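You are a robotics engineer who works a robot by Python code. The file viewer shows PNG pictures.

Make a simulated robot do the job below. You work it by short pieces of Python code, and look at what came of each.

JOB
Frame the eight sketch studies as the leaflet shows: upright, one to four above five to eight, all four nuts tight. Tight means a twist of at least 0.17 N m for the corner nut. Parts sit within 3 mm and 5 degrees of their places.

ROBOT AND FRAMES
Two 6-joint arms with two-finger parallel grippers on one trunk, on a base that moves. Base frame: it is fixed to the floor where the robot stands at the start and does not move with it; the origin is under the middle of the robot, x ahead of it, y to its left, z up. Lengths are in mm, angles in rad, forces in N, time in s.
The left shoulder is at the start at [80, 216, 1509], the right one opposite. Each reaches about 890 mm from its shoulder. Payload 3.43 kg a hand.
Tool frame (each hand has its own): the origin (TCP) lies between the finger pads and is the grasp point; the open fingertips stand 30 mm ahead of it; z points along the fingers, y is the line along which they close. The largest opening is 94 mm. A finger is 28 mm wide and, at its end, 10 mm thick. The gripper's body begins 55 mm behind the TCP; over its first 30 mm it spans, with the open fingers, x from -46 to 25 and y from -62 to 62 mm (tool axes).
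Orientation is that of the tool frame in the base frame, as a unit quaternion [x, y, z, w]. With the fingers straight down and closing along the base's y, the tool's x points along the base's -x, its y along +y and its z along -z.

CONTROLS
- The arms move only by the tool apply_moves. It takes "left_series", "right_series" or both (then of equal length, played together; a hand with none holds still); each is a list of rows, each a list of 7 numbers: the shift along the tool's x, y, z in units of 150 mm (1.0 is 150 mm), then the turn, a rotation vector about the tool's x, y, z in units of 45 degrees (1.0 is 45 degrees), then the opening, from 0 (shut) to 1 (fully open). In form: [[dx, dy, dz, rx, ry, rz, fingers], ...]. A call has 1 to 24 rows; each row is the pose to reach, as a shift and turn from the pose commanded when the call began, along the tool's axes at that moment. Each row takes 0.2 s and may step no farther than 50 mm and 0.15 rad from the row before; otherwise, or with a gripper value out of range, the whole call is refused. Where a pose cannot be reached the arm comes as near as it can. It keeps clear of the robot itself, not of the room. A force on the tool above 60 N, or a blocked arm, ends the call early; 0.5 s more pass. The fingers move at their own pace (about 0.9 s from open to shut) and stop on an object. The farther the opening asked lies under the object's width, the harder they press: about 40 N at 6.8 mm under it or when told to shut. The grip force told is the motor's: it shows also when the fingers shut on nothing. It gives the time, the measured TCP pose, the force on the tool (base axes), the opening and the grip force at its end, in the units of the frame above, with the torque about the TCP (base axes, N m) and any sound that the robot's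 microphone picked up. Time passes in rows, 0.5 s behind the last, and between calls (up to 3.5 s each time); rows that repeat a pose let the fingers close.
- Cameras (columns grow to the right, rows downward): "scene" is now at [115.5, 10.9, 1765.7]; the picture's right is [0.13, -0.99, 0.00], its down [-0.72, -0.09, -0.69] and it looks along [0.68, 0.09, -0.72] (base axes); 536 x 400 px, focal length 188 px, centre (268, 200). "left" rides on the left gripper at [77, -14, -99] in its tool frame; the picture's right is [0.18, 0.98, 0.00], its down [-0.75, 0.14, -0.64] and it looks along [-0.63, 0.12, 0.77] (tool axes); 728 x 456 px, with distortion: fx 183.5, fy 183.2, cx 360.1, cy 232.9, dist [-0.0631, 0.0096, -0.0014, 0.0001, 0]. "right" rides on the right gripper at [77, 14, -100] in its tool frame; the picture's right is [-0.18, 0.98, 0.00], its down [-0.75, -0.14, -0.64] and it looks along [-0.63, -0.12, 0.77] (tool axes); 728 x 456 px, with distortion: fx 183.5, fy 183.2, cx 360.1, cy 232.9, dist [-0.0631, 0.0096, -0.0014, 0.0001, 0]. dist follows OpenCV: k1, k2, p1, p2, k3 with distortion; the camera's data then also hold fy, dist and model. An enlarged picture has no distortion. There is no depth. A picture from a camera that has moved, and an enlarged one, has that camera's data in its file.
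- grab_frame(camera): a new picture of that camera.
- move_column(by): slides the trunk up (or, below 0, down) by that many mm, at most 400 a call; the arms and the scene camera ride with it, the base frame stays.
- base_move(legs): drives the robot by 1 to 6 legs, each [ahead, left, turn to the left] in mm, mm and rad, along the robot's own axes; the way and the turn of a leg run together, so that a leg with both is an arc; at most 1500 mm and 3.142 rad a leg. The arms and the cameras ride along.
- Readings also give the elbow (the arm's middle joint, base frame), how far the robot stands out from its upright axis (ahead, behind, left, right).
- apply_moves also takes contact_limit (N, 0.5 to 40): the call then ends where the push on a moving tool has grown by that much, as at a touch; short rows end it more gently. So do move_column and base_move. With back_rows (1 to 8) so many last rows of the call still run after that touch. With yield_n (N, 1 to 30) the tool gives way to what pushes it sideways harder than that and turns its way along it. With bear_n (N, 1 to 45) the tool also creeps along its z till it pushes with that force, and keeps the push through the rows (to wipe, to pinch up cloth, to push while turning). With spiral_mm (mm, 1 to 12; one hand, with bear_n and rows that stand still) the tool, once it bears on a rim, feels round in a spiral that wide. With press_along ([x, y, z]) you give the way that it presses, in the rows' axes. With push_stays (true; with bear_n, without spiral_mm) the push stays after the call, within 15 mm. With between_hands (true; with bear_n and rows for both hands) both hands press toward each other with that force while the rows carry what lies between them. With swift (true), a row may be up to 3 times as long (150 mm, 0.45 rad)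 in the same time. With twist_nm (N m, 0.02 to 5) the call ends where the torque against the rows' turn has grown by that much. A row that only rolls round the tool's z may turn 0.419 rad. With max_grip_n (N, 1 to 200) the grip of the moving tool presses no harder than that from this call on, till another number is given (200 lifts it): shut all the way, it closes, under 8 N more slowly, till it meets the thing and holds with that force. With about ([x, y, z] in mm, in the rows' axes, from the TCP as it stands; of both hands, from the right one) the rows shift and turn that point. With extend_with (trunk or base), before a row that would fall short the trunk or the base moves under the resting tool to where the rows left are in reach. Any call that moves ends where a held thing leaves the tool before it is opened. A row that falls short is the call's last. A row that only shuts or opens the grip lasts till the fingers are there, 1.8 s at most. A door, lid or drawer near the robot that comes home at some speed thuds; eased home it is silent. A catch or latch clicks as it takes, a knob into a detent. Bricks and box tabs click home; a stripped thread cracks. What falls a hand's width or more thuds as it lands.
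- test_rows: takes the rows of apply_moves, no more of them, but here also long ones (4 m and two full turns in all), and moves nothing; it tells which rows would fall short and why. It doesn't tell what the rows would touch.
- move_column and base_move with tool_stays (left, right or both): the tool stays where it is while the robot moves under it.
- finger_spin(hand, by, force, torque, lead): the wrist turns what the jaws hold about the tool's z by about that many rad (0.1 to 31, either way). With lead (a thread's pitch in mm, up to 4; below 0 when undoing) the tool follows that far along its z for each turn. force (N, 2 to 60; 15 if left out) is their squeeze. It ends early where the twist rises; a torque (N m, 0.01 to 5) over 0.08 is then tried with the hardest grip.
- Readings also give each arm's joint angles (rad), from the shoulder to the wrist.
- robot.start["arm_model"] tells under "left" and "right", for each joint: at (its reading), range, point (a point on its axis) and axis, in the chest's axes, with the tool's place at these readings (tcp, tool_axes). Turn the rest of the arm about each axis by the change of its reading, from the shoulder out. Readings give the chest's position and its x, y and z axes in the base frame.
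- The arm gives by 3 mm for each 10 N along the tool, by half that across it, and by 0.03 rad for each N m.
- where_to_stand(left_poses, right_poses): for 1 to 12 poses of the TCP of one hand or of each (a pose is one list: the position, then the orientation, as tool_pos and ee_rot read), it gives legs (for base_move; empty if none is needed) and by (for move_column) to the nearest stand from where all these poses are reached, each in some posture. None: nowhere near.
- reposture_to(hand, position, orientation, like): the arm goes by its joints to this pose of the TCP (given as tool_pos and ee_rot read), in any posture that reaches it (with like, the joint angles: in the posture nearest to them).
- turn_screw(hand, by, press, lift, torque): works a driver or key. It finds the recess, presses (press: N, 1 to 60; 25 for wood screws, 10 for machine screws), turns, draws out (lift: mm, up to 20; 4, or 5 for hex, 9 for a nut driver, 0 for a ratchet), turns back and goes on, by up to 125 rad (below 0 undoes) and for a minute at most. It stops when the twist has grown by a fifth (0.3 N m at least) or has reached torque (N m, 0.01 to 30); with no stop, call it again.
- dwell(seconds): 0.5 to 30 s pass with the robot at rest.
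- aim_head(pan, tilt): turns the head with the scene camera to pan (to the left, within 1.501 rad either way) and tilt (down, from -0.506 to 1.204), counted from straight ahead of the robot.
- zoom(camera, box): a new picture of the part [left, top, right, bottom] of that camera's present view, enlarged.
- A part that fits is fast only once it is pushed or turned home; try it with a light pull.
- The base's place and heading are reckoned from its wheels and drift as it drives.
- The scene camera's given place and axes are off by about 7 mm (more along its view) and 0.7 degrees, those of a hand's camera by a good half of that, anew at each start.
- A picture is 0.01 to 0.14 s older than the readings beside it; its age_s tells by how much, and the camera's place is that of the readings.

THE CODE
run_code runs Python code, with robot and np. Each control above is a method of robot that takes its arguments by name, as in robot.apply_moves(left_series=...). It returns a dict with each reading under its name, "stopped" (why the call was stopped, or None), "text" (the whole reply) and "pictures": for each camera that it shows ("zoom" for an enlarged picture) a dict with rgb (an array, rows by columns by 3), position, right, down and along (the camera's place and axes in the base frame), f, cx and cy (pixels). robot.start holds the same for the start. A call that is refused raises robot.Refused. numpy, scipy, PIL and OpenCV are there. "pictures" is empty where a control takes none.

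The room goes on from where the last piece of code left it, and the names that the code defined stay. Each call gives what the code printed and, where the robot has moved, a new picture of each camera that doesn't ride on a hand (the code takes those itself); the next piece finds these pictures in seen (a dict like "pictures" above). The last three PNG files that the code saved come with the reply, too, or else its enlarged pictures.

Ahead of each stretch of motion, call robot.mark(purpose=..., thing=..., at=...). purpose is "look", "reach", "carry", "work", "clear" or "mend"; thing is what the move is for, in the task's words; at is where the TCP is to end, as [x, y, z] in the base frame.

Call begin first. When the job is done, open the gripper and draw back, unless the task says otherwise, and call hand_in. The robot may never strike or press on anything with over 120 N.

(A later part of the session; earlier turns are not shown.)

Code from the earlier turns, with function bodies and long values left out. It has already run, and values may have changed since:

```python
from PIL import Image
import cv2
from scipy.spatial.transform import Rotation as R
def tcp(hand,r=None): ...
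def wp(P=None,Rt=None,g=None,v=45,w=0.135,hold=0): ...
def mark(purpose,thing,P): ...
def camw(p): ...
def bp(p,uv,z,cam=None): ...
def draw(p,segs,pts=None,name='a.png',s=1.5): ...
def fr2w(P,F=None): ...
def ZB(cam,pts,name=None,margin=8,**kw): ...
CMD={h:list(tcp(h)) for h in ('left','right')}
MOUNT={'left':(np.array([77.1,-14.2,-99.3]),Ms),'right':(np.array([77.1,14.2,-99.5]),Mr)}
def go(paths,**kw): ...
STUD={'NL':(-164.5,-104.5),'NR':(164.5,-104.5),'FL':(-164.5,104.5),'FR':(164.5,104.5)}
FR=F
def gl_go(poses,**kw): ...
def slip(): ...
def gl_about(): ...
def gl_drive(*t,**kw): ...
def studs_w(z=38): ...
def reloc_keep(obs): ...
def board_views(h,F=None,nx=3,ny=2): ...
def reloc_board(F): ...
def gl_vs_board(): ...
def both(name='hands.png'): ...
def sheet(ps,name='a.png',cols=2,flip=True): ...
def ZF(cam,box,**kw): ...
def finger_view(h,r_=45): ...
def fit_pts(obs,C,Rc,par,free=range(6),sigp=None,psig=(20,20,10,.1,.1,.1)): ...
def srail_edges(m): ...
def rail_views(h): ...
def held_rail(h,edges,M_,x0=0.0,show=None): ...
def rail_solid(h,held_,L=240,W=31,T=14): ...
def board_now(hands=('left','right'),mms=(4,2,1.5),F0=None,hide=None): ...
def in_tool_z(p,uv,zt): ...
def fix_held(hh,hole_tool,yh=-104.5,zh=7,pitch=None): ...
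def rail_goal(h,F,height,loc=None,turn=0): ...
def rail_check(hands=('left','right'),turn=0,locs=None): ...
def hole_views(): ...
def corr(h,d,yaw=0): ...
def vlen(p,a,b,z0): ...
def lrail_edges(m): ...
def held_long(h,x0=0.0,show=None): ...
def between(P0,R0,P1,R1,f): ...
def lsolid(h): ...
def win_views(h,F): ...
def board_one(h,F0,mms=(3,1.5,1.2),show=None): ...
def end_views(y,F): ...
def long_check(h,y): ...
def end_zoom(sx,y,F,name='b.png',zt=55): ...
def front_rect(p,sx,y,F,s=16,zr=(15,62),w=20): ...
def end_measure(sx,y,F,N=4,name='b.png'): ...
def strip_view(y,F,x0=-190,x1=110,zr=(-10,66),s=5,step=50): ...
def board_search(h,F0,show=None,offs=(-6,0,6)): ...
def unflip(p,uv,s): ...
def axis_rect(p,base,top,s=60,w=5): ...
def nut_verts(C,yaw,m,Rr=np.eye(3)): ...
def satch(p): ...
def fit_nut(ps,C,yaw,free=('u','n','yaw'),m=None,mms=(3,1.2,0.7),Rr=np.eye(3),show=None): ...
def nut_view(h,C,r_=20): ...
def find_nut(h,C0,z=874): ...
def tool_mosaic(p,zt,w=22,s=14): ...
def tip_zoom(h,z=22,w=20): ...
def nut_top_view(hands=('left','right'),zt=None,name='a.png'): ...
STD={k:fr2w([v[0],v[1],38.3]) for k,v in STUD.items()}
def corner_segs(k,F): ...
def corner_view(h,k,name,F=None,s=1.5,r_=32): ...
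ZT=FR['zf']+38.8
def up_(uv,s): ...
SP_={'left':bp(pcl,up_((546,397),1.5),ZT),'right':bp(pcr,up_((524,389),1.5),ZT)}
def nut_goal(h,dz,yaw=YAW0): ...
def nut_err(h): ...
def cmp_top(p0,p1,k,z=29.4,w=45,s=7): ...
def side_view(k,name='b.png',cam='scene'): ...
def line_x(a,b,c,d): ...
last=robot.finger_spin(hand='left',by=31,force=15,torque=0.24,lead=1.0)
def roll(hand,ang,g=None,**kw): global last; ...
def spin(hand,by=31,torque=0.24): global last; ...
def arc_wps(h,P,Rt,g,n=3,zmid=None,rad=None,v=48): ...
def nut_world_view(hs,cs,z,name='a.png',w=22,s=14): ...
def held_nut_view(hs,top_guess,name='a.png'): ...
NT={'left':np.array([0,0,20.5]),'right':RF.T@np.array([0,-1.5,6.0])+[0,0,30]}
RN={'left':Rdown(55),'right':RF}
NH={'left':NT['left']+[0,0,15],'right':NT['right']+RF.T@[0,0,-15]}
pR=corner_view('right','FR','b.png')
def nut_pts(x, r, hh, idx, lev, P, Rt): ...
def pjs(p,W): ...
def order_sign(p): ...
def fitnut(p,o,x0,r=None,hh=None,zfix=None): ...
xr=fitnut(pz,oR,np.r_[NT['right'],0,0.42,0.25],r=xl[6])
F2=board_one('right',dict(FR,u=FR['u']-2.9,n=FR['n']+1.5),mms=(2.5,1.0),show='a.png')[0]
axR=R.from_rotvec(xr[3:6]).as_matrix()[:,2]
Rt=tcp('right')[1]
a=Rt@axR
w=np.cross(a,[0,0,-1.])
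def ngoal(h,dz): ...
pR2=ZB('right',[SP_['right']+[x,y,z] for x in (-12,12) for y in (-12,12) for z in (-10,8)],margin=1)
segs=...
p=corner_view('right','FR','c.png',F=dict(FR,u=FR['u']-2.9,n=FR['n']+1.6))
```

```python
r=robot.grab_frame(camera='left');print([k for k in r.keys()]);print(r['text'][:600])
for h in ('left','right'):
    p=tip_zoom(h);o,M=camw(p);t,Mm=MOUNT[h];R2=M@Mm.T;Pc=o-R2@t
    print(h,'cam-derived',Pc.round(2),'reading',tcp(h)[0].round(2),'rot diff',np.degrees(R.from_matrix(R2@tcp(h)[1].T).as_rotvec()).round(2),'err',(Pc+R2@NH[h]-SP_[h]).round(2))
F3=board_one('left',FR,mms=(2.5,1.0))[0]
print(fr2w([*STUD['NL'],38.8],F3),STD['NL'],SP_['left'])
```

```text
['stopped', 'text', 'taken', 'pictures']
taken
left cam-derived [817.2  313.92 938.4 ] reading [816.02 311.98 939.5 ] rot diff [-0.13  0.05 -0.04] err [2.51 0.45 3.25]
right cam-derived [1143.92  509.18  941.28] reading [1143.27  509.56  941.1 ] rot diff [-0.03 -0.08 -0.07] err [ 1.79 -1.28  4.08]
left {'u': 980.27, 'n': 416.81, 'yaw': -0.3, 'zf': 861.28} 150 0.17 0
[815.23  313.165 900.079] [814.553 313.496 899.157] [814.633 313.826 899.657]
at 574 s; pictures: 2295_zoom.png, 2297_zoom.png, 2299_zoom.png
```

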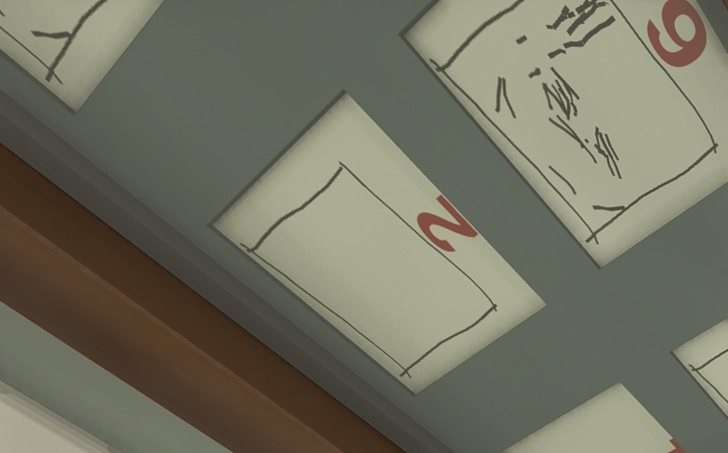

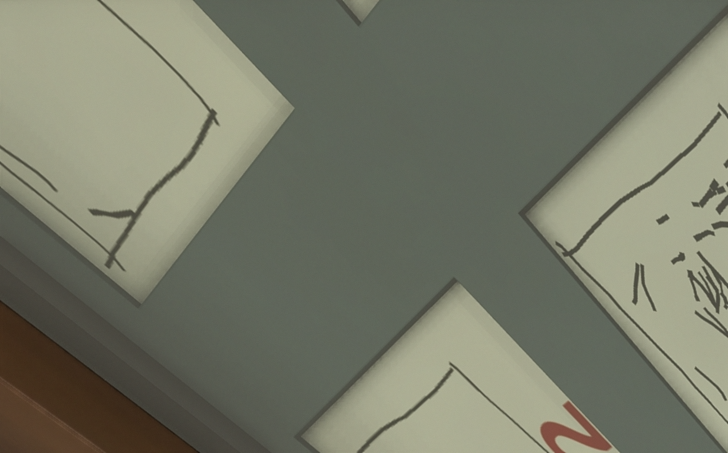

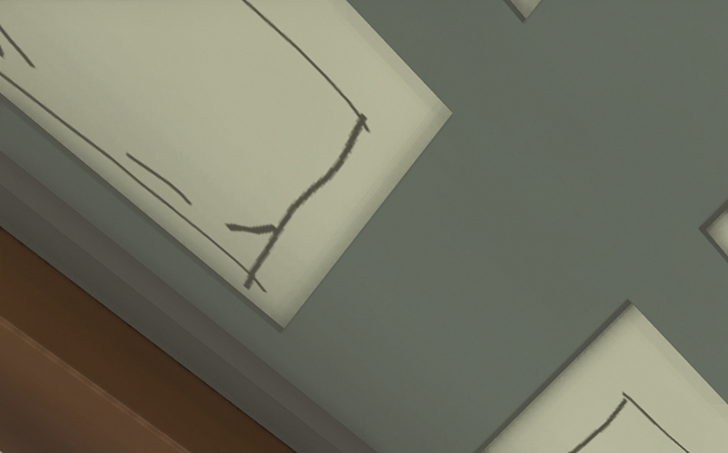

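```python
dl={'left':(-1.3,0.1),'right':(-1.15,1.05)}
pa={h:[wp(corr(h,dl[h])[0]+[0,0,-1.5],v=1.2),wp(corr(h,dl[h])[0]+[0,0,-9.0],v=1.3)] for h in dl}
go(pa,blend=1,contact_limit=3)
print(last['stopped'])
for h in dl: nut_err(h)
```

```text
left P [813.5 312.4 934.8] z [ 0.002 -0.    -1.   ] x [ 0.821 -0.571  0.002] F [ 0.4  0.7 -0.8] T [ 0.01 -0.06  0.02] gap 23.4 grip 40.2
right P [1140.6  510.6  936.9] z [ 0.015  0.474 -0.88 ] x [-0.025 -0.88  -0.475] F [0.7 0.2 0.9] T [-0.01  0.03 -0.01] gap 22.9 grip 40.2
  t 576.2 stand [ 993.455 -303.52     0.502] chest z 1257.1 ['stops so far: 1', "stopped in row 7 (right hand): the force on the tool changed by as much as was asked; the commanded pose now lies on the row's line, as far along as the tool got"] 
  resid left [-0.4 -0.7  0. ] [-0.001 -0.001  0.002] 9 rows
  resid right [-0.8 -0.7  0. ] [0.001 0.001 0.   ] 9 rows
stopped in row 7 (right hand): the force on the tool changed by as much as was asked; the commanded pose now lies on the row's line, as far along as the tool got
left nut underside minus stud tip [-0.   -1.25 -1.71]
right nut underside minus stud tip [-0.64 -0.42 -0.01]
at 576 s; pictures: scene, 2304_zoom.png, 2306_zoom.png
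```

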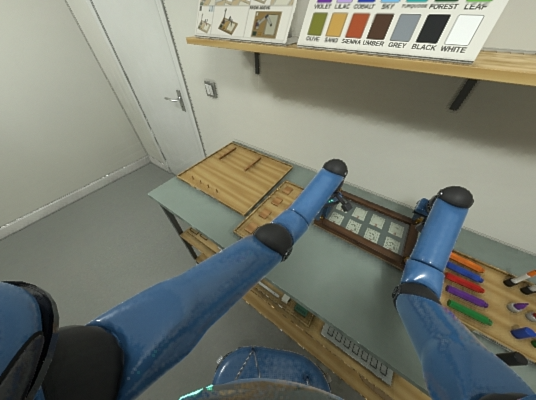

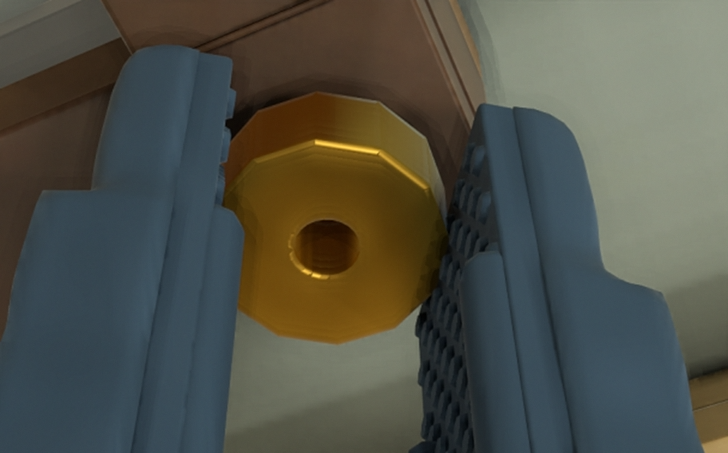

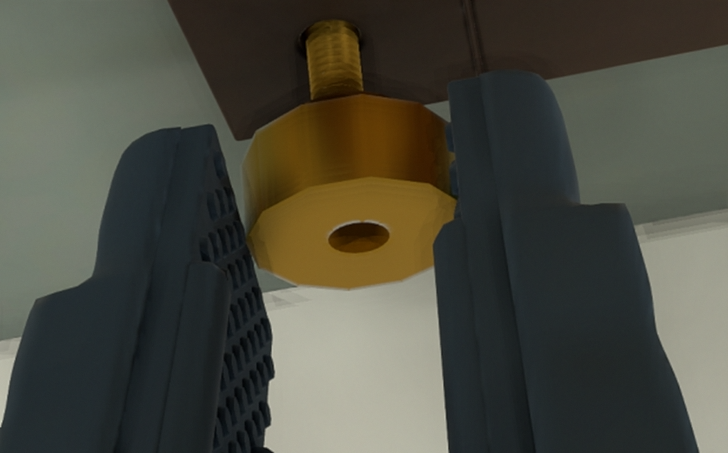

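```python
h='right';P,Rt=tcp(h);c=P+Rt@NT[h]
pz2=ZB(h,[c+[x,y,z] for x in (-15,15) for y in (-15,15) for z in (-24,3)],margin=1)
P,Rt=pz2['tool']
def nut_segs(x,P,Rt,r=12.13,hh=9.7):
    top=nut_pts(x,r,hh,range(13),[0]*13,P,Rt);bot=nut_pts(x,r,hh,range(13),[1]*13,P,Rt)
    bs=nut_pts(x,6.5,15,np.arange(0,12.1,.5),[1]*25,P,Rt);ho=nut_pts(x,3.3,15,np.arange(0,12.1,.5),[1]*25,P,Rt)
    return [(a[i],a[i+1]) for a in (top,bot,ho) for i in range(len(a)-1)]
def stud_segs(S): 
    return [(S+[r*np.cos(a),r*np.sin(a),z],S+[r*np.cos(a+.4),r*np.sin(a+.4),z]) for a in np.arange(0,6.3,.4) for r,z in ((3,-9.3),(2,0))]
xr_=np.r_[NT['right'],xr[3:6]]
draw(pz2,nut_segs(xr_,P,Rt)+stud_segs(SP_['right']),name='b.png',s=2)
Image.fromarray(cv2.resize(pz2['rgb'],None,fx=2,fy=2,interpolation=cv2.INTER_CUBIC)).save('a.png')
```

```text
at 576 s; pictures: b.png, a.png
```

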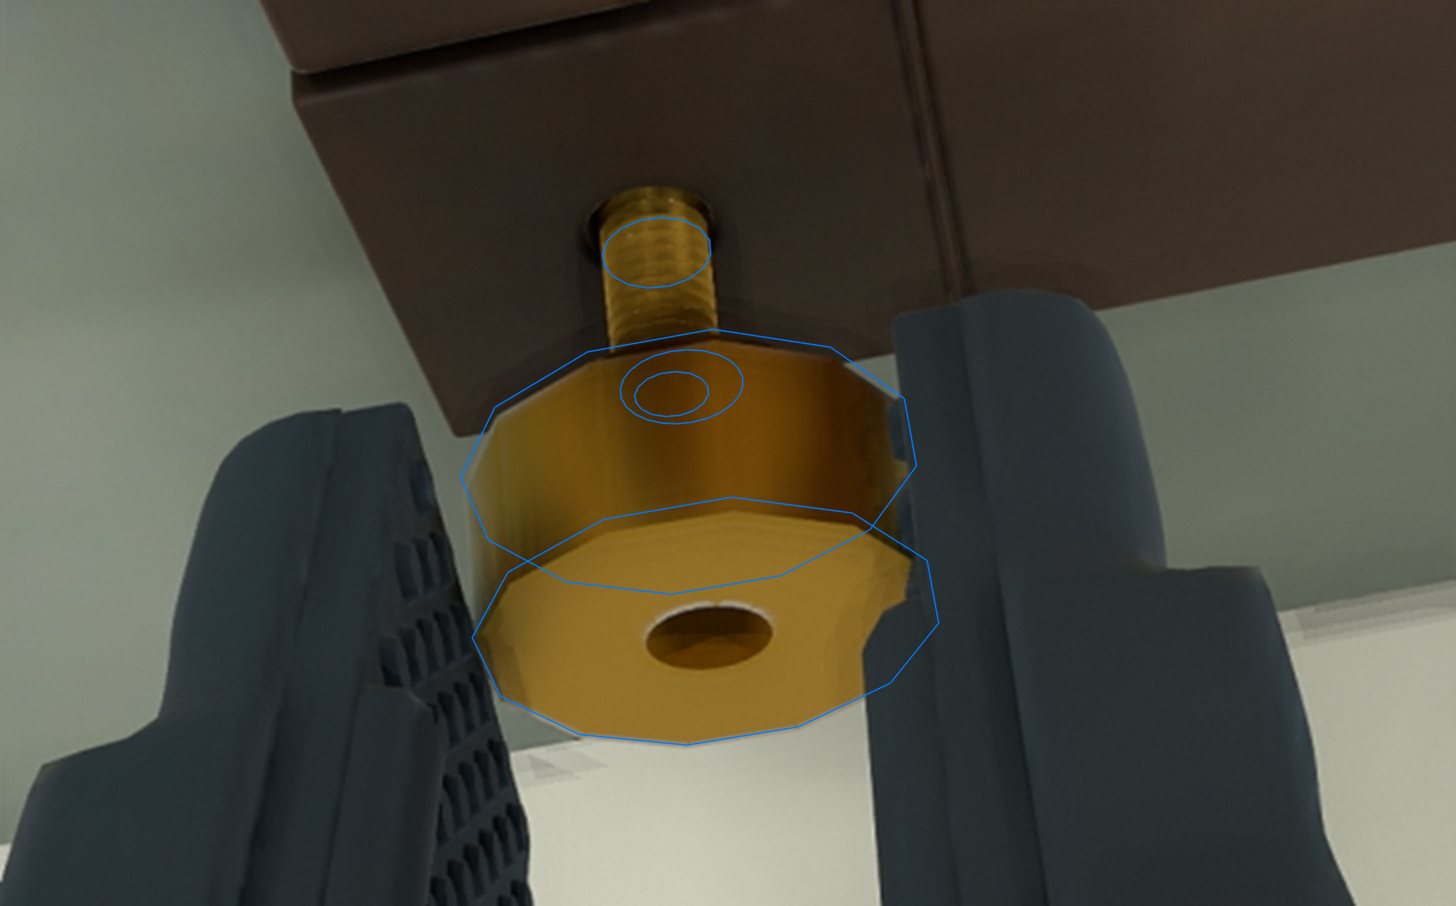

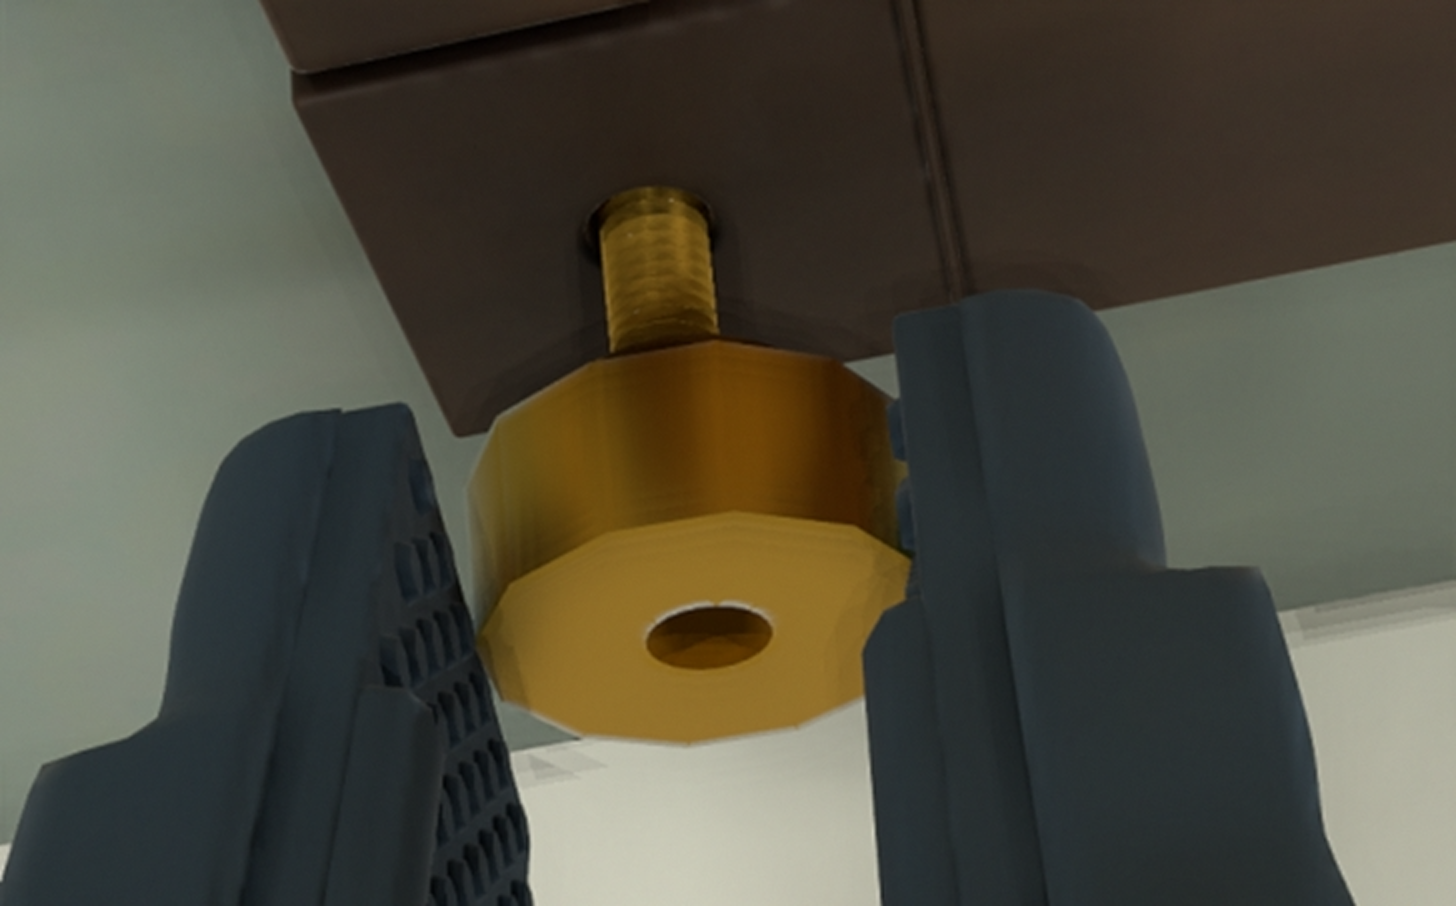

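```python
oR2=[(-3,0,480,638),(-2,0,509,583),(-1,0,609,533),(0,0,735,511),(1,0,855,526),(-4,0,500,699),(-5,0,579,735),(6,0,689,745),(5,0,798,727),(-3,1,469,485),(-2,1,498,418),(-1,1,590,363),(0,1,715,338),(1,1,835,360)]
for r_ in (12.0,12.13,12.25):
    x2=fitnut(pz2,oR2,xr[:6],r=r_);P,Rt=pz2['tool'];ax=R.from_rotvec(x2[3:6]).as_matrix()[:,2];print('   underside',(P+Rt@(x2[:3]+15*ax)).round(2),'top',(P+Rt@x2[:3]).round(2))
print('hole centre at rail top',bp(pz2,up_((652,232),2),ZT-9.4),'corner',bp(pz2,up_((455,436),2),ZT-9.4),'corner2',bp(pz2,up_((293,103),2),ZT-9.4))
print('prev pic: hole',bp(pR2,up_((512,197),1.5),ZT-9.4),'corner',bp(pR2,up_((317,406),1.5),ZT-9.4),'corner2',bp(pR2,up_((163,72),1.5),ZT-9.4))
print('first pic: hole',bp(pR,up_((610,376),1.5),ZT-9.4),'corner',bp(pR,up_((527,481),1.5),ZT-9.4),'corner2',bp(pR,up_((461,302),1.5),ZT-9.4))
```

```text
top [ 0.3   0.82 24.83] rot [ 3.5 30.  14.9] r,hh [12.    9.48] rms 1.05 axis world [-0.009 -0.031 -0.999]
   underside [1140.96  521.09  900.19] top [1141.1   521.55  915.18]
top [-0.54  0.66 26.25] rot [ 3.5 30.  14.9] r,hh [12.    9.59] rms 1.05 axis world [-0.009 -0.031 -0.999]
   underside [1141.16  522.49  899.34] top [1141.3   522.95  914.33]
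top [-1.31  0.52 27.56] rot [ 3.5 30.  14.9] r,hh [12.    9.68] rms 1.05 axis world [-0.009 -0.031 -0.999]
   underside [1141.34  523.79  898.56] top [1141.48  524.25  913.55]
hole centre at rail top [1141.715  520.463  890.257] corner [1156.942  535.122  890.257] corner2 [1156.922  505.124  890.257]
prev pic: hole [1142.225  521.088  890.257] corner [1157.513  536.16   890.257] corner2 [1157.51   506.155  890.257]
first pic: hole [1141.755  521.74   890.257] corner [1157.197  536.612  890.257] corner2 [1156.899  506.012  890.257]
at 576 s; pictures: none, as the robot has not moved
```

```python
P0,R0=CMD['right'];tip=P0+R0@NH['right'];R1=R.from_rotvec([np.radians(1.2),0,0]).as_matrix()@R0
print((R1@R.from_rotvec(x2[3:6]).as_matrix()[:,2]).round(3))
t1=tip+[0.65,-1.3,0.3]
pa={'right':[wp(t1-R1@NH['right'],R1,v=1.0),wp(t1+[0,0,-5.6]-R1@NH['right'],R1,v=1.1)],
    'left':[wp(CMD['left'][0]+[0,0.5,-0.3],v=1.0),wp(CMD['left'][0]+[0,0.5,-3.6],v=1.1)]}
go(pa,blend=0.6,contact_limit=3)
print(last['stopped'])
for h in dl: nut_err(h)
```

```text
[-0.009 -0.011 -1.   ]
right P [1142.8  509.   937. ] z [ 0.01   0.491 -0.871] x [-0.03  -0.871 -0.491] F [ 0.7 -0.5  0.5] T [ 0.04  0.   -0.03] gap 22.9 grip 40.0
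left P [813.6 312.8 934.5] z [ 0.002 -0.    -1.   ] x [ 0.821 -0.571  0.002] F [ 0.6  0.2 -0.3] T [-0.01 -0.03  0.  ] gap 23.4 grip 39.7
  t 578.0 stand [ 993.455 -303.52     0.502] chest z 1257.1 ['stops so far: 1', "stopped in row 6 (right hand): the force on the tool changed by as much as was asked; the commanded pose now lies on the row's line, as far along as the tool got"] 
  resid right [ 1.1 -0.1  0.4] [-0.002  0.007 -0.002] 8 rows
  resid left [-0.1 -0.1 -0.2] [-0.    -0.001  0.001] 8 rows
stopped in row 6 (right hand): the force on the tool changed by as much as was asked; the commanded pose now lies on the row's line, as far along as the tool got
left nut underside minus stud tip [ 0.1  -0.86 -2.01]
right nut underside minus stud tip [-0.04 -0.46  0.08]
at 578 s; pictures: scene, 2312_zoom.png, 2314_zoom.png
```

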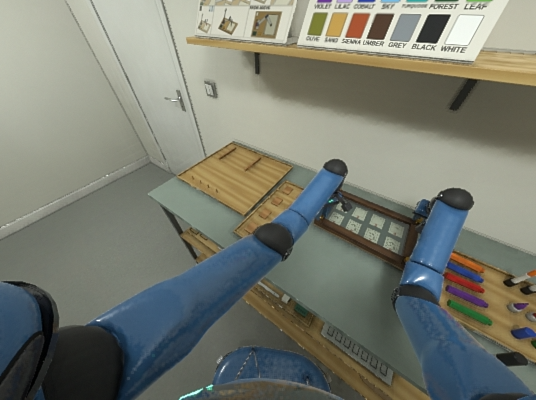

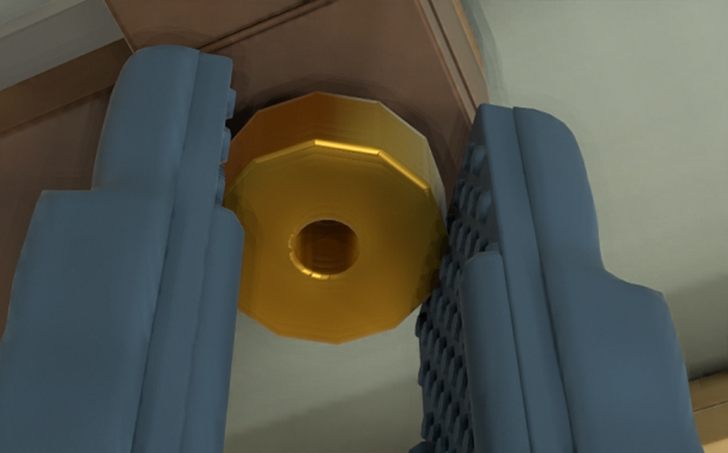

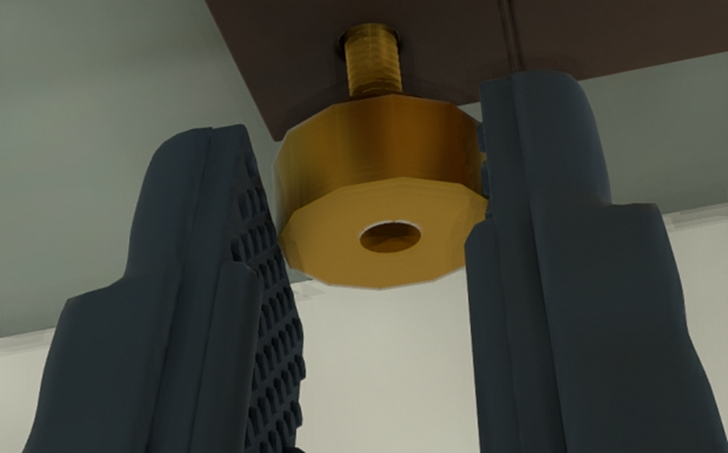

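```python
h='right';P,Rt=tcp(h);c=P+Rt@NT[h]
pz3=ZB(h,[c+[x,y,z] for x in (-15,15) for y in (-15,15) for z in (-24,3)],margin=1)
Image.fromarray(cv2.resize(pz3['rgb'],None,fx=2,fy=2,interpolation=cv2.INTER_CUBIC)).save('a.png')
g_=np.clip(pz3['rgb'].astype(float)/255,0,1)**0.55*255
Image.fromarray(cv2.resize(g_.astype(np.uint8)[60:260,200:500],None,fx=4.5,fy=4.5,interpolation=cv2.INTER_CUBIC)).save('b.png')
print(last['text'])
```

```text
time: 578.0
left_tool_pos: [1260.6, 43.0, 934.5]
left_ee_rot: [0.844, -0.536, 0.001, 0.0]
left_wrist_force: [0.6, -0.1, -0.3]
left_ft_torque: [-0.02, -0.02, 0.0]
left_finger_gap: 23.4
left_grip_force: 39.7
left_joint angles: [-0.574, 1.045, 0.0, 0.74, 0.002, -1.785, 1.038]
left_elbow: [1080.4, -222.7, 1108.2]
right_tool_pos: [1643.8, 48.4, 937.0]
right_ee_rot: [-0.47, 0.845, 0.126, 0.22]
right_wrist_force: [0.3, -0.8, 0.5]
right_ft_torque: [0.04, -0.02, -0.03]
right_finger_gap: 22.9
right_grip_force: 40.0
right_joint angles: [0.492, 0.635, 0.0, 1.464, -0.014, -1.587, 0.035]
right_elbow: [1445.0, -290.1, 987.4]
left joints allow a turn about the tool's z of: [4.014, -1.92]
right joints allow a turn about the tool's z of: [2.967, -2.967]
trunk travel left (down, up): [-589.0, 251.0]
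robot x, y, heading: [1108.4, -580.7, 1.549]
stands out: [679.0, 376.0, 353.0, 559.0]
chest position: [1108.5, -579.9, 1257.1]
chest axes: [[0.0244, 0.9997, -0.0001], [-0.9997, 0.0244, 0.0001], [0.0001, 0.0001, 1.0]]
head pan, tilt: [0.127, 0.81]
stops so far: 1
stopped in row 6 (right hand): the force on the tool changed by as much as was asked; the commanded pose now lies on the row's line, as far along as the tool got
at 578 s; pictures: a.png, b.png
```

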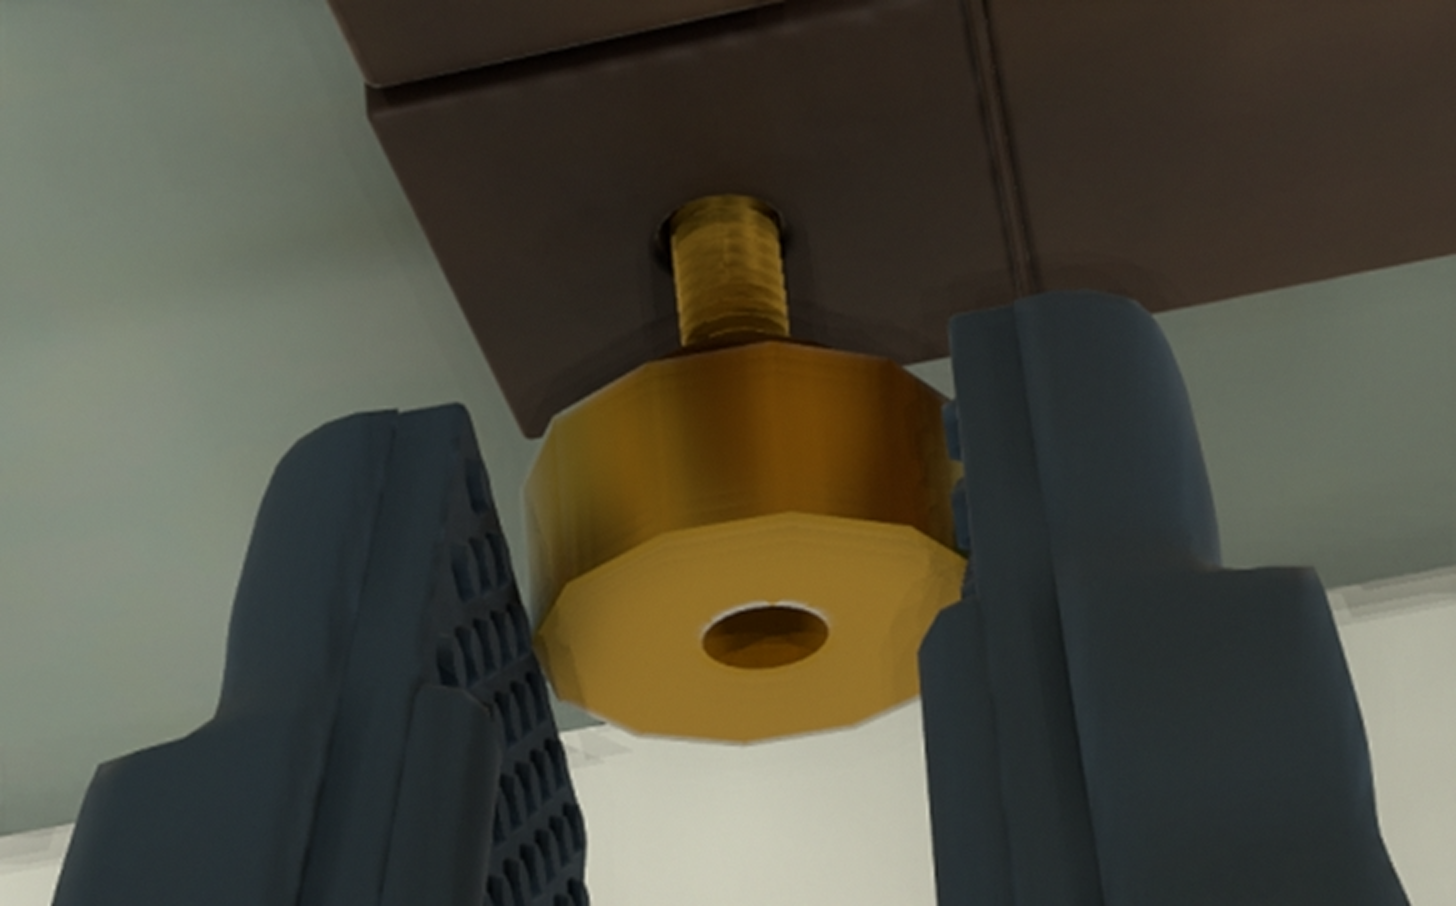

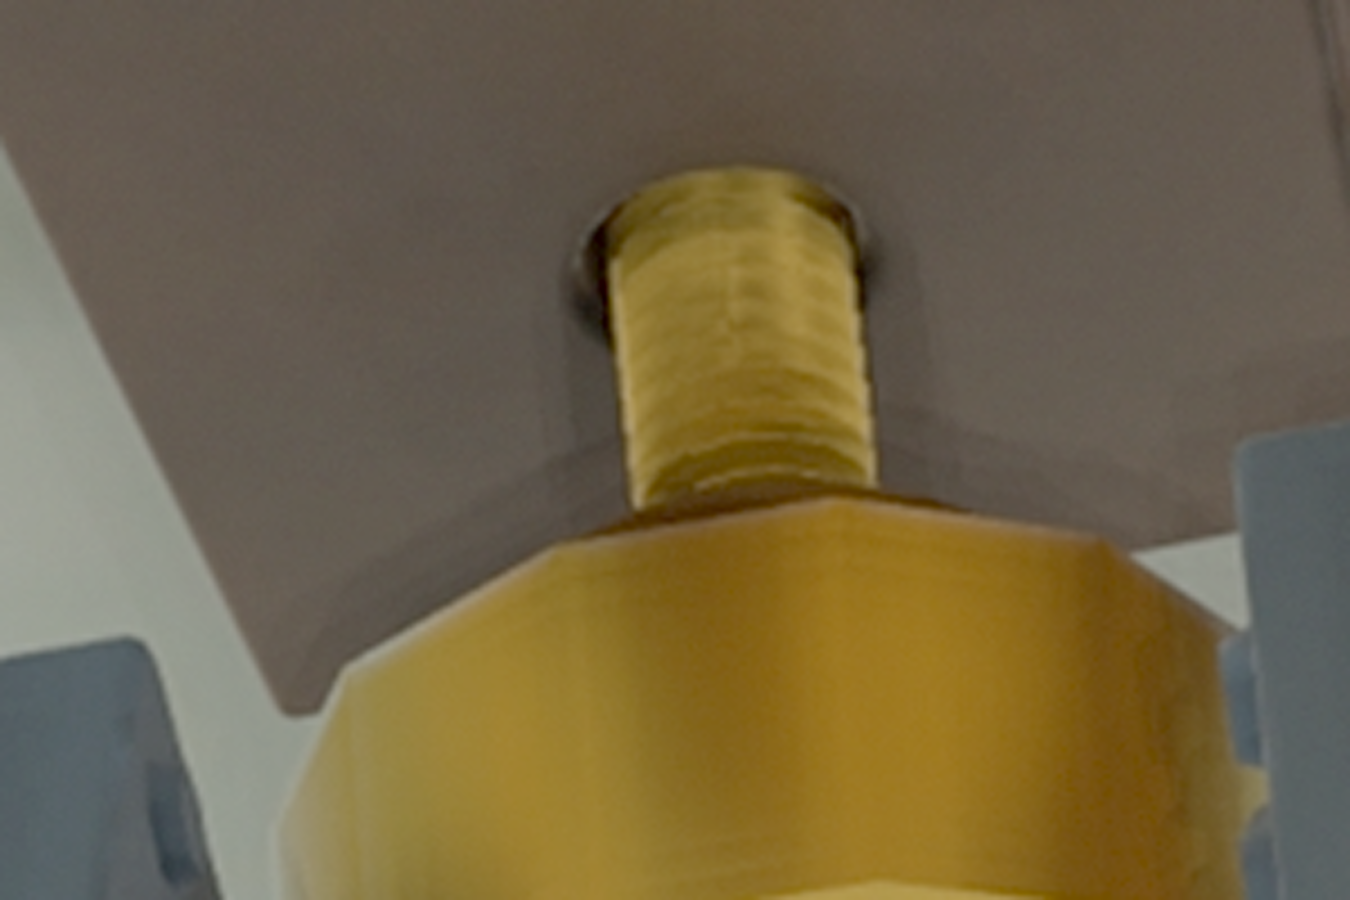

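```python
oR3=[(-3,0,537,638),(-2,0,566,583),(-1,0,666,533),(0,0,792,511),(1,0,912,526),(-4,0,557,699),(-5,0,636,735),(6,0,746,745),(5,0,855,727),(-3,1,525,485),(-2,1,554,418),(-1,1,646,363),(0,1,772,339),(1,1,891,360)]
for r_ in (12.0,12.13,12.25):
    x3=fitnut(pz3,oR3,xr[:6],r=r_);P,Rt=pz3['tool'];ax=R.from_rotvec(x3[3:6]).as_matrix()[:,2];print('   underside',(P+Rt@(x3[:3]+15*ax)).round(2),'top',(P+Rt@x3[:3]).round(2))
for z in (889.3,890.26,891.3):
    a,b,c_=[bp(pz3,up_(q,2),z) for q in ((722,241),(527,437),(368,118))];print(z,'hole',a.round(2),'corner',b.round(2),c_.round(2),np.linalg.norm(b-c_).round(2))
x3=fitnut(pz3,oR3,xr[:6],r=12.1)
S=np.array([1142.0,521.0,ZT])
hole=[(S+[3.5*np.cos(a),3.5*np.sin(a),-9.4],S+[3.5*np.cos(a+.4),3.5*np.sin(a+.4),-9.4]) for a in np.arange(0,6.3,.4)]
draw(pz3,nut_segs(x3,P,Rt,r=12.1)+stud_segs(S)[1::2]+hole,name='a.png',s=2)
```

```text
top [ 0.45  0.88 24.6 ] rot [ 3.5 30.1 14.8] r,hh [12.    9.47] rms 1.01 axis world [-0.013 -0.012 -1.   ]
   underside [1141.51  520.78  900.39] top [1141.71  520.97  915.39]
top [-0.39  0.72 26.02] rot [ 3.5 30.1 14.8] r,hh [12.    9.57] rms 1.01 axis world [-0.013 -0.012 -1.   ]
   underside [1141.71  522.2   899.57] top [1141.91  522.39  914.57]
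top [-1.16  0.58 27.33] rot [ 3.5 30.1 14.8] r,hh [12.    9.67] rms 1.01 axis world [-0.013 -0.012 -1.   ]
   underside [1141.89  523.52  898.81] top [1142.08  523.7   913.81]
889.3 hole [1141.87  522.86  889.3 ] corner [1157.04  537.37  889.3 ] [1157.13  507.27  889.3 ] 30.1
890.26 hole [1141.7   521.6   890.26] corner [1156.73  535.98  890.26] [1156.82  506.16  890.26] 29.82
891.3 hole [1141.52  520.25  891.3 ] corner [1156.39  534.48  891.3 ] [1156.48  504.97  891.3 ] 29.51
top [-0.19  0.76 25.69] rot [ 3.5 30.1 14.8] r,hh [12.    9.55] rms 1.01 axis world [-0.013 -0.012 -1.   ]
at 578 s; pictures: a.png
```

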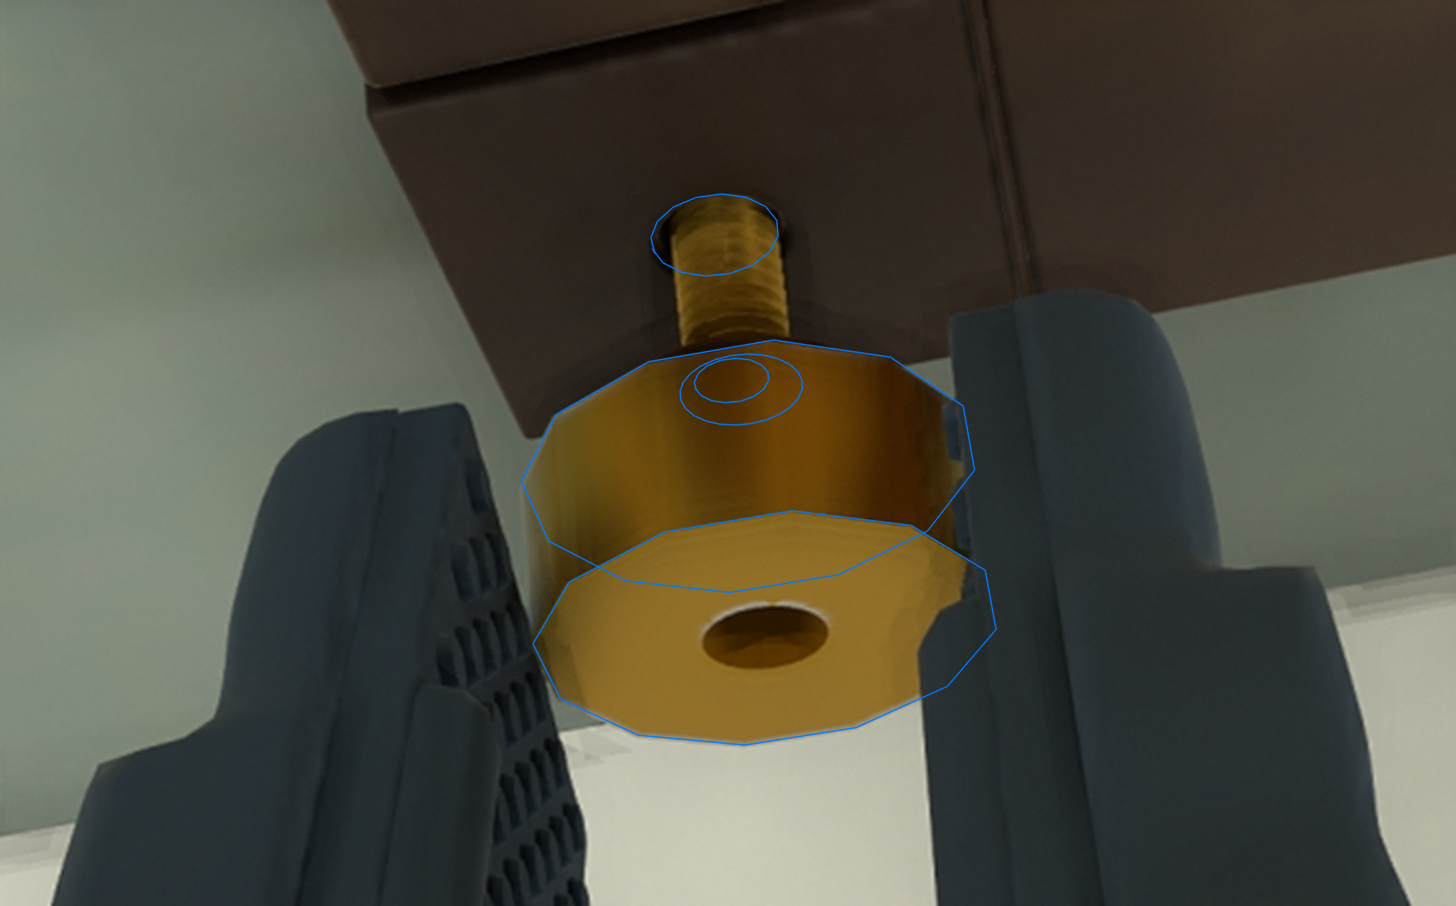

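```python
P0=CMD['right'][0]
pa={'right':[wp(P0+[-0.25,-0.9,1.0],v=0.8),wp(P0+[-0.25,-0.9,-5.0],v=1.1)],
    'left':[wp(CMD['left'][0]+[0,0.2,-0.8],v=1.0),wp(CMD['left'][0]+[0,0.2,-3.6],v=1.1)]}
go(pa,blend=0.6,contact_limit=6)
print(last['stopped'])
for h in dl: nut_err(h)
```

```text
right P [1142.9  506.6  932. ] z [ 0.014  0.492 -0.871] x [-0.026 -0.87  -0.492] F [-1.4 -0.6  0.1] T [-0.04 -0.01  0.  ] gap 22.9 grip 40.1
left P [815.1 313.6 929.9] z [ 0.002 -0.002 -1.   ] x [ 0.821 -0.571  0.003] F [ 3.3 -1.2 -0.7] T [ 0.   -0.1   0.01] gap 23.4 grip 39.8
  t 580.0 stand [ 993.455 -303.52     0.502] chest z 1257.1 ['stops so far: 1'] 
  resid right [ 1.  -1.5  0.3] [ 0.001 -0.002  0.   ] 8 rows
  resid left [ 1.4  0.6 -1.2] [-0.002 -0.     0.001] 8 rows
None
left nut underside minus stud tip [ 0.86 -0.05 -5.08]
right nut underside minus stud tip [ 0.73 -2.94 -4.9 ]
at 580 s; pictures: scene, 2320_zoom.png, 2322_zoom.png
```

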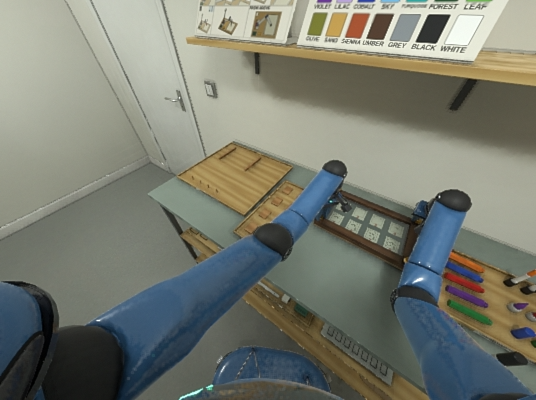

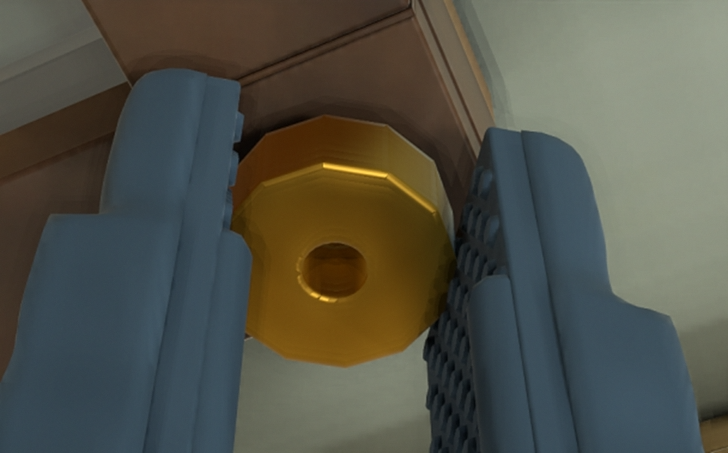

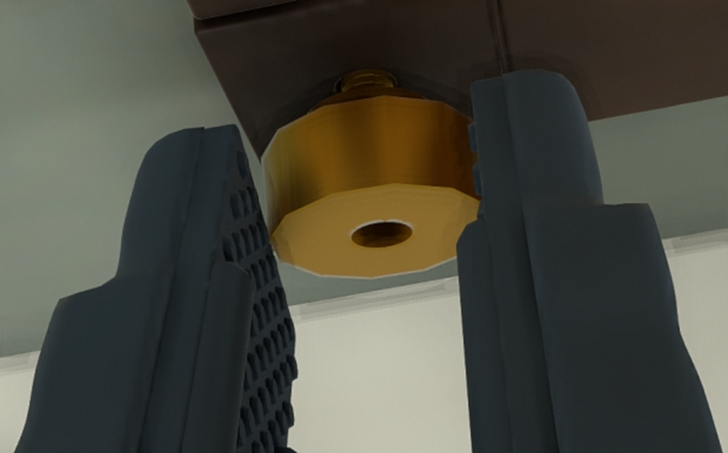

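```python
h='right';P,Rt=tcp(h);c=P+Rt@NT[h]
pz4=ZB(h,[c+[x,y,z] for x in (-15,15) for y in (-15,15) for z in (-24,3)],margin=1)
g_=(np.clip(pz4['rgb'].astype(float)/255,0,1)**0.65*255).astype(np.uint8)
Image.fromarray(cv2.resize(g_,None,fx=2,fy=2,interpolation=cv2.INTER_CUBIC)).save('a.png')
```

```text
at 580 s; pictures: a.png
```

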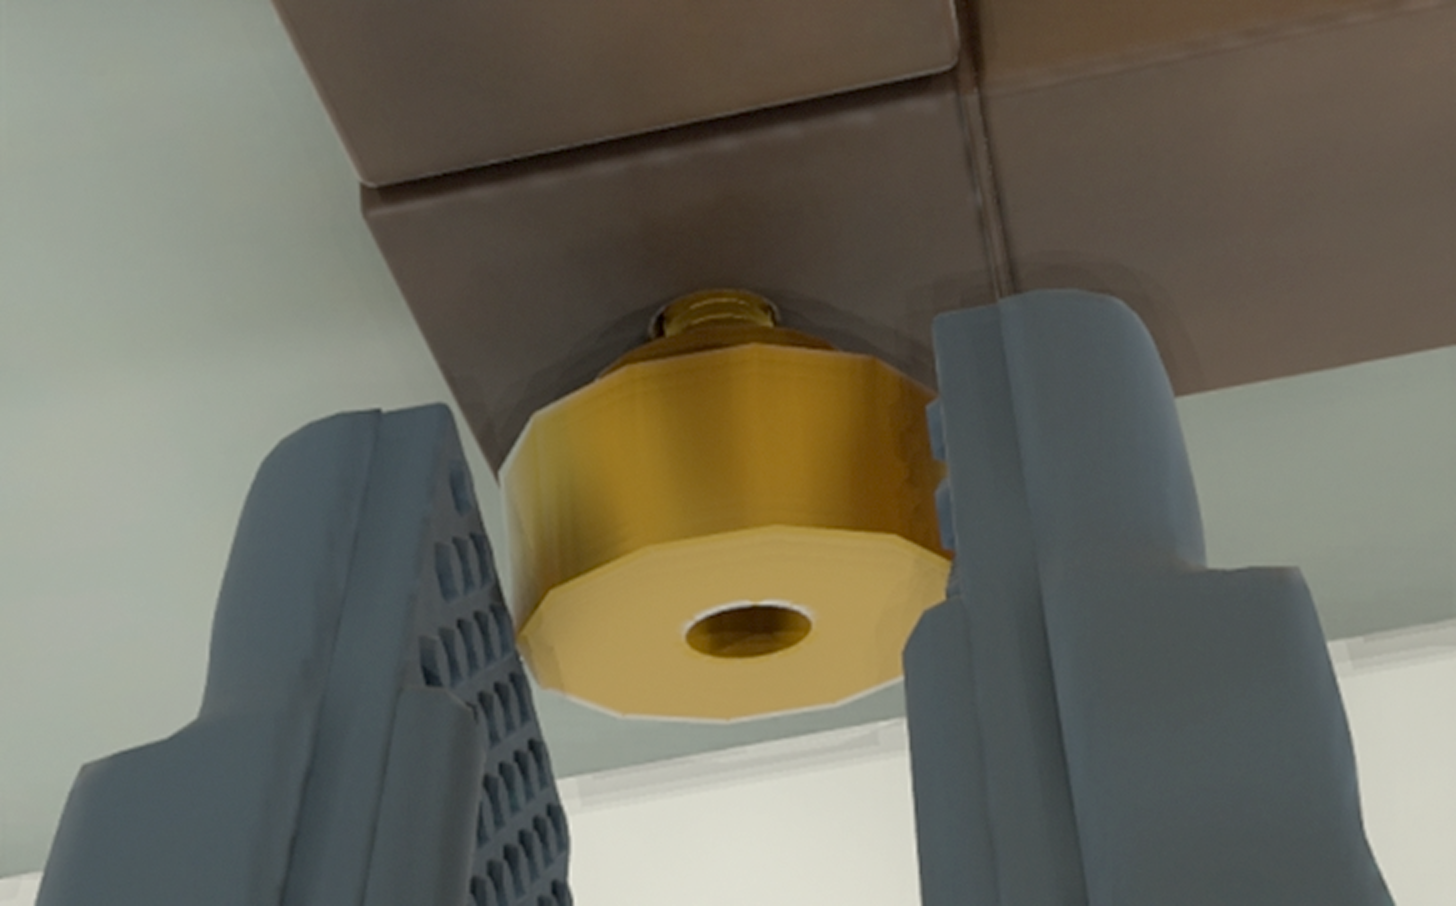

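```python
oR4=[(-3,0,519,640),(-2,0,550,589),(-1,0,650,545),(0,0,777,524),(1,0,896,534),(-4,0,539,685),(-5,0,619,714),(6,0,728,720),(5,0,837,703),(-3,1,500,473),(-2,1,532,415),(-1,1,626,364),(0,1,753,342),(1,1,871,355)]
for r_ in (12.0,12.1,12.2):
    x4=fitnut(pz4,oR4,xr[:6],r=r_);P,Rt=pz4['tool'];ax=R.from_rotvec(x4[3:6]).as_matrix()[:,2];print('   underside',(P+Rt@(x4[:3]+15*ax)).round(2),'top',(P+Rt@x4[:3]).round(2))
for z in (889.3,890.26,891.3):
    a,c_=[bp(pz4,up_(q,2),z) for q in ((714,331),(362,214))];print(z,'hole',a.round(2),'corner',c_.round(2))
```

```text
top [ 0.82  0.88 24.68] rot [ 4.3 35.6 14.5] r,hh [12.    9.52] rms 0.78 axis world [-0.009 -0.109 -0.994]
   underside [1142.25  516.56  895.24] top [1142.39  518.19  910.15]
top [ 0.18  0.76 25.77] rot [ 4.3 35.6 14.5] r,hh [12.   9.6] rms 0.78 axis world [-0.009 -0.109 -0.994]
   underside [1142.4   517.65  894.61] top [1142.54  519.28  909.52]
top [-0.46  0.64 26.86] rot [ 4.3 35.6 14.5] r,hh [12.    9.68] rms 0.78 axis world [-0.009 -0.109 -0.994]
   underside [1142.55  518.74  893.98] top [1142.69  520.37  908.89]
889.3 hole [1142.99  521.76  889.3 ] corner [1158.13  506.26  889.3 ]
890.26 hole [1142.81  520.42  890.26] corner [1157.79  505.08  890.26]
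891.3 hole [1142.61  518.98  891.3 ] corner [1157.43  503.8   891.3 ]
at 580 s; pictures: none, as the robot has not moved
```

```python
pa={'right':[wp(CMD['right'][0]+[0,-0.5,0],g=0.40,hold=3)],
    'left':[wp(CMD['left'][0]+[0.55,-0.2,-1.5],v=0.6)]}
go(pa,blend=0.5,contact_limit=4,pre={'right':0.40})
print(last['stopped'])
nut_err('left')
h='right';P,Rt=tcp(h);c=P+Rt@NT[h]
pz5=ZB(h,[c+[x,y,z] for x in (-15,15) for y in (-15,15) for z in (-24,3)],margin=1)
g_=(np.clip(pz5['rgb'].astype(float)/255,0,1)**0.65*255).astype(np.uint8)
Image.fromarray(cv2.resize(g_,None,fx=2,fy=2,interpolation=cv2.INTER_CUBIC)).save('a.png')
```

```text
right P [1142.8  506.9  931.5] z [ 0.014  0.492 -0.871] x [-0.026 -0.87  -0.492] F [-0.3  0.3  0.4] T [0.03 0.01 0.  ] gap 38.0 grip 0.1
left P [815.1 313.5 929.9] z [ 0.002  0.002 -1.   ] x [ 0.821 -0.571  0.001] F [2.5 0.5 0.4] T [ 0.01 -0.08 -0.03] gap 23.4 grip 39.7
  t 581.7 stand [ 993.455 -303.52     0.502] chest z 1257.2 ['stops so far: 1'] 
  resid right [ 0.6 -0.2 -0.3] [ 0.    -0.001  0.   ] 5 rows
  resid left [0.9 0.7 0.3] [ 0.002 -0.001  0.001] 5 rows
None
left nut underside minus stud tip [ 0.92  0.04 -5.08]
at 582 s; pictures: scene, a.png
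```

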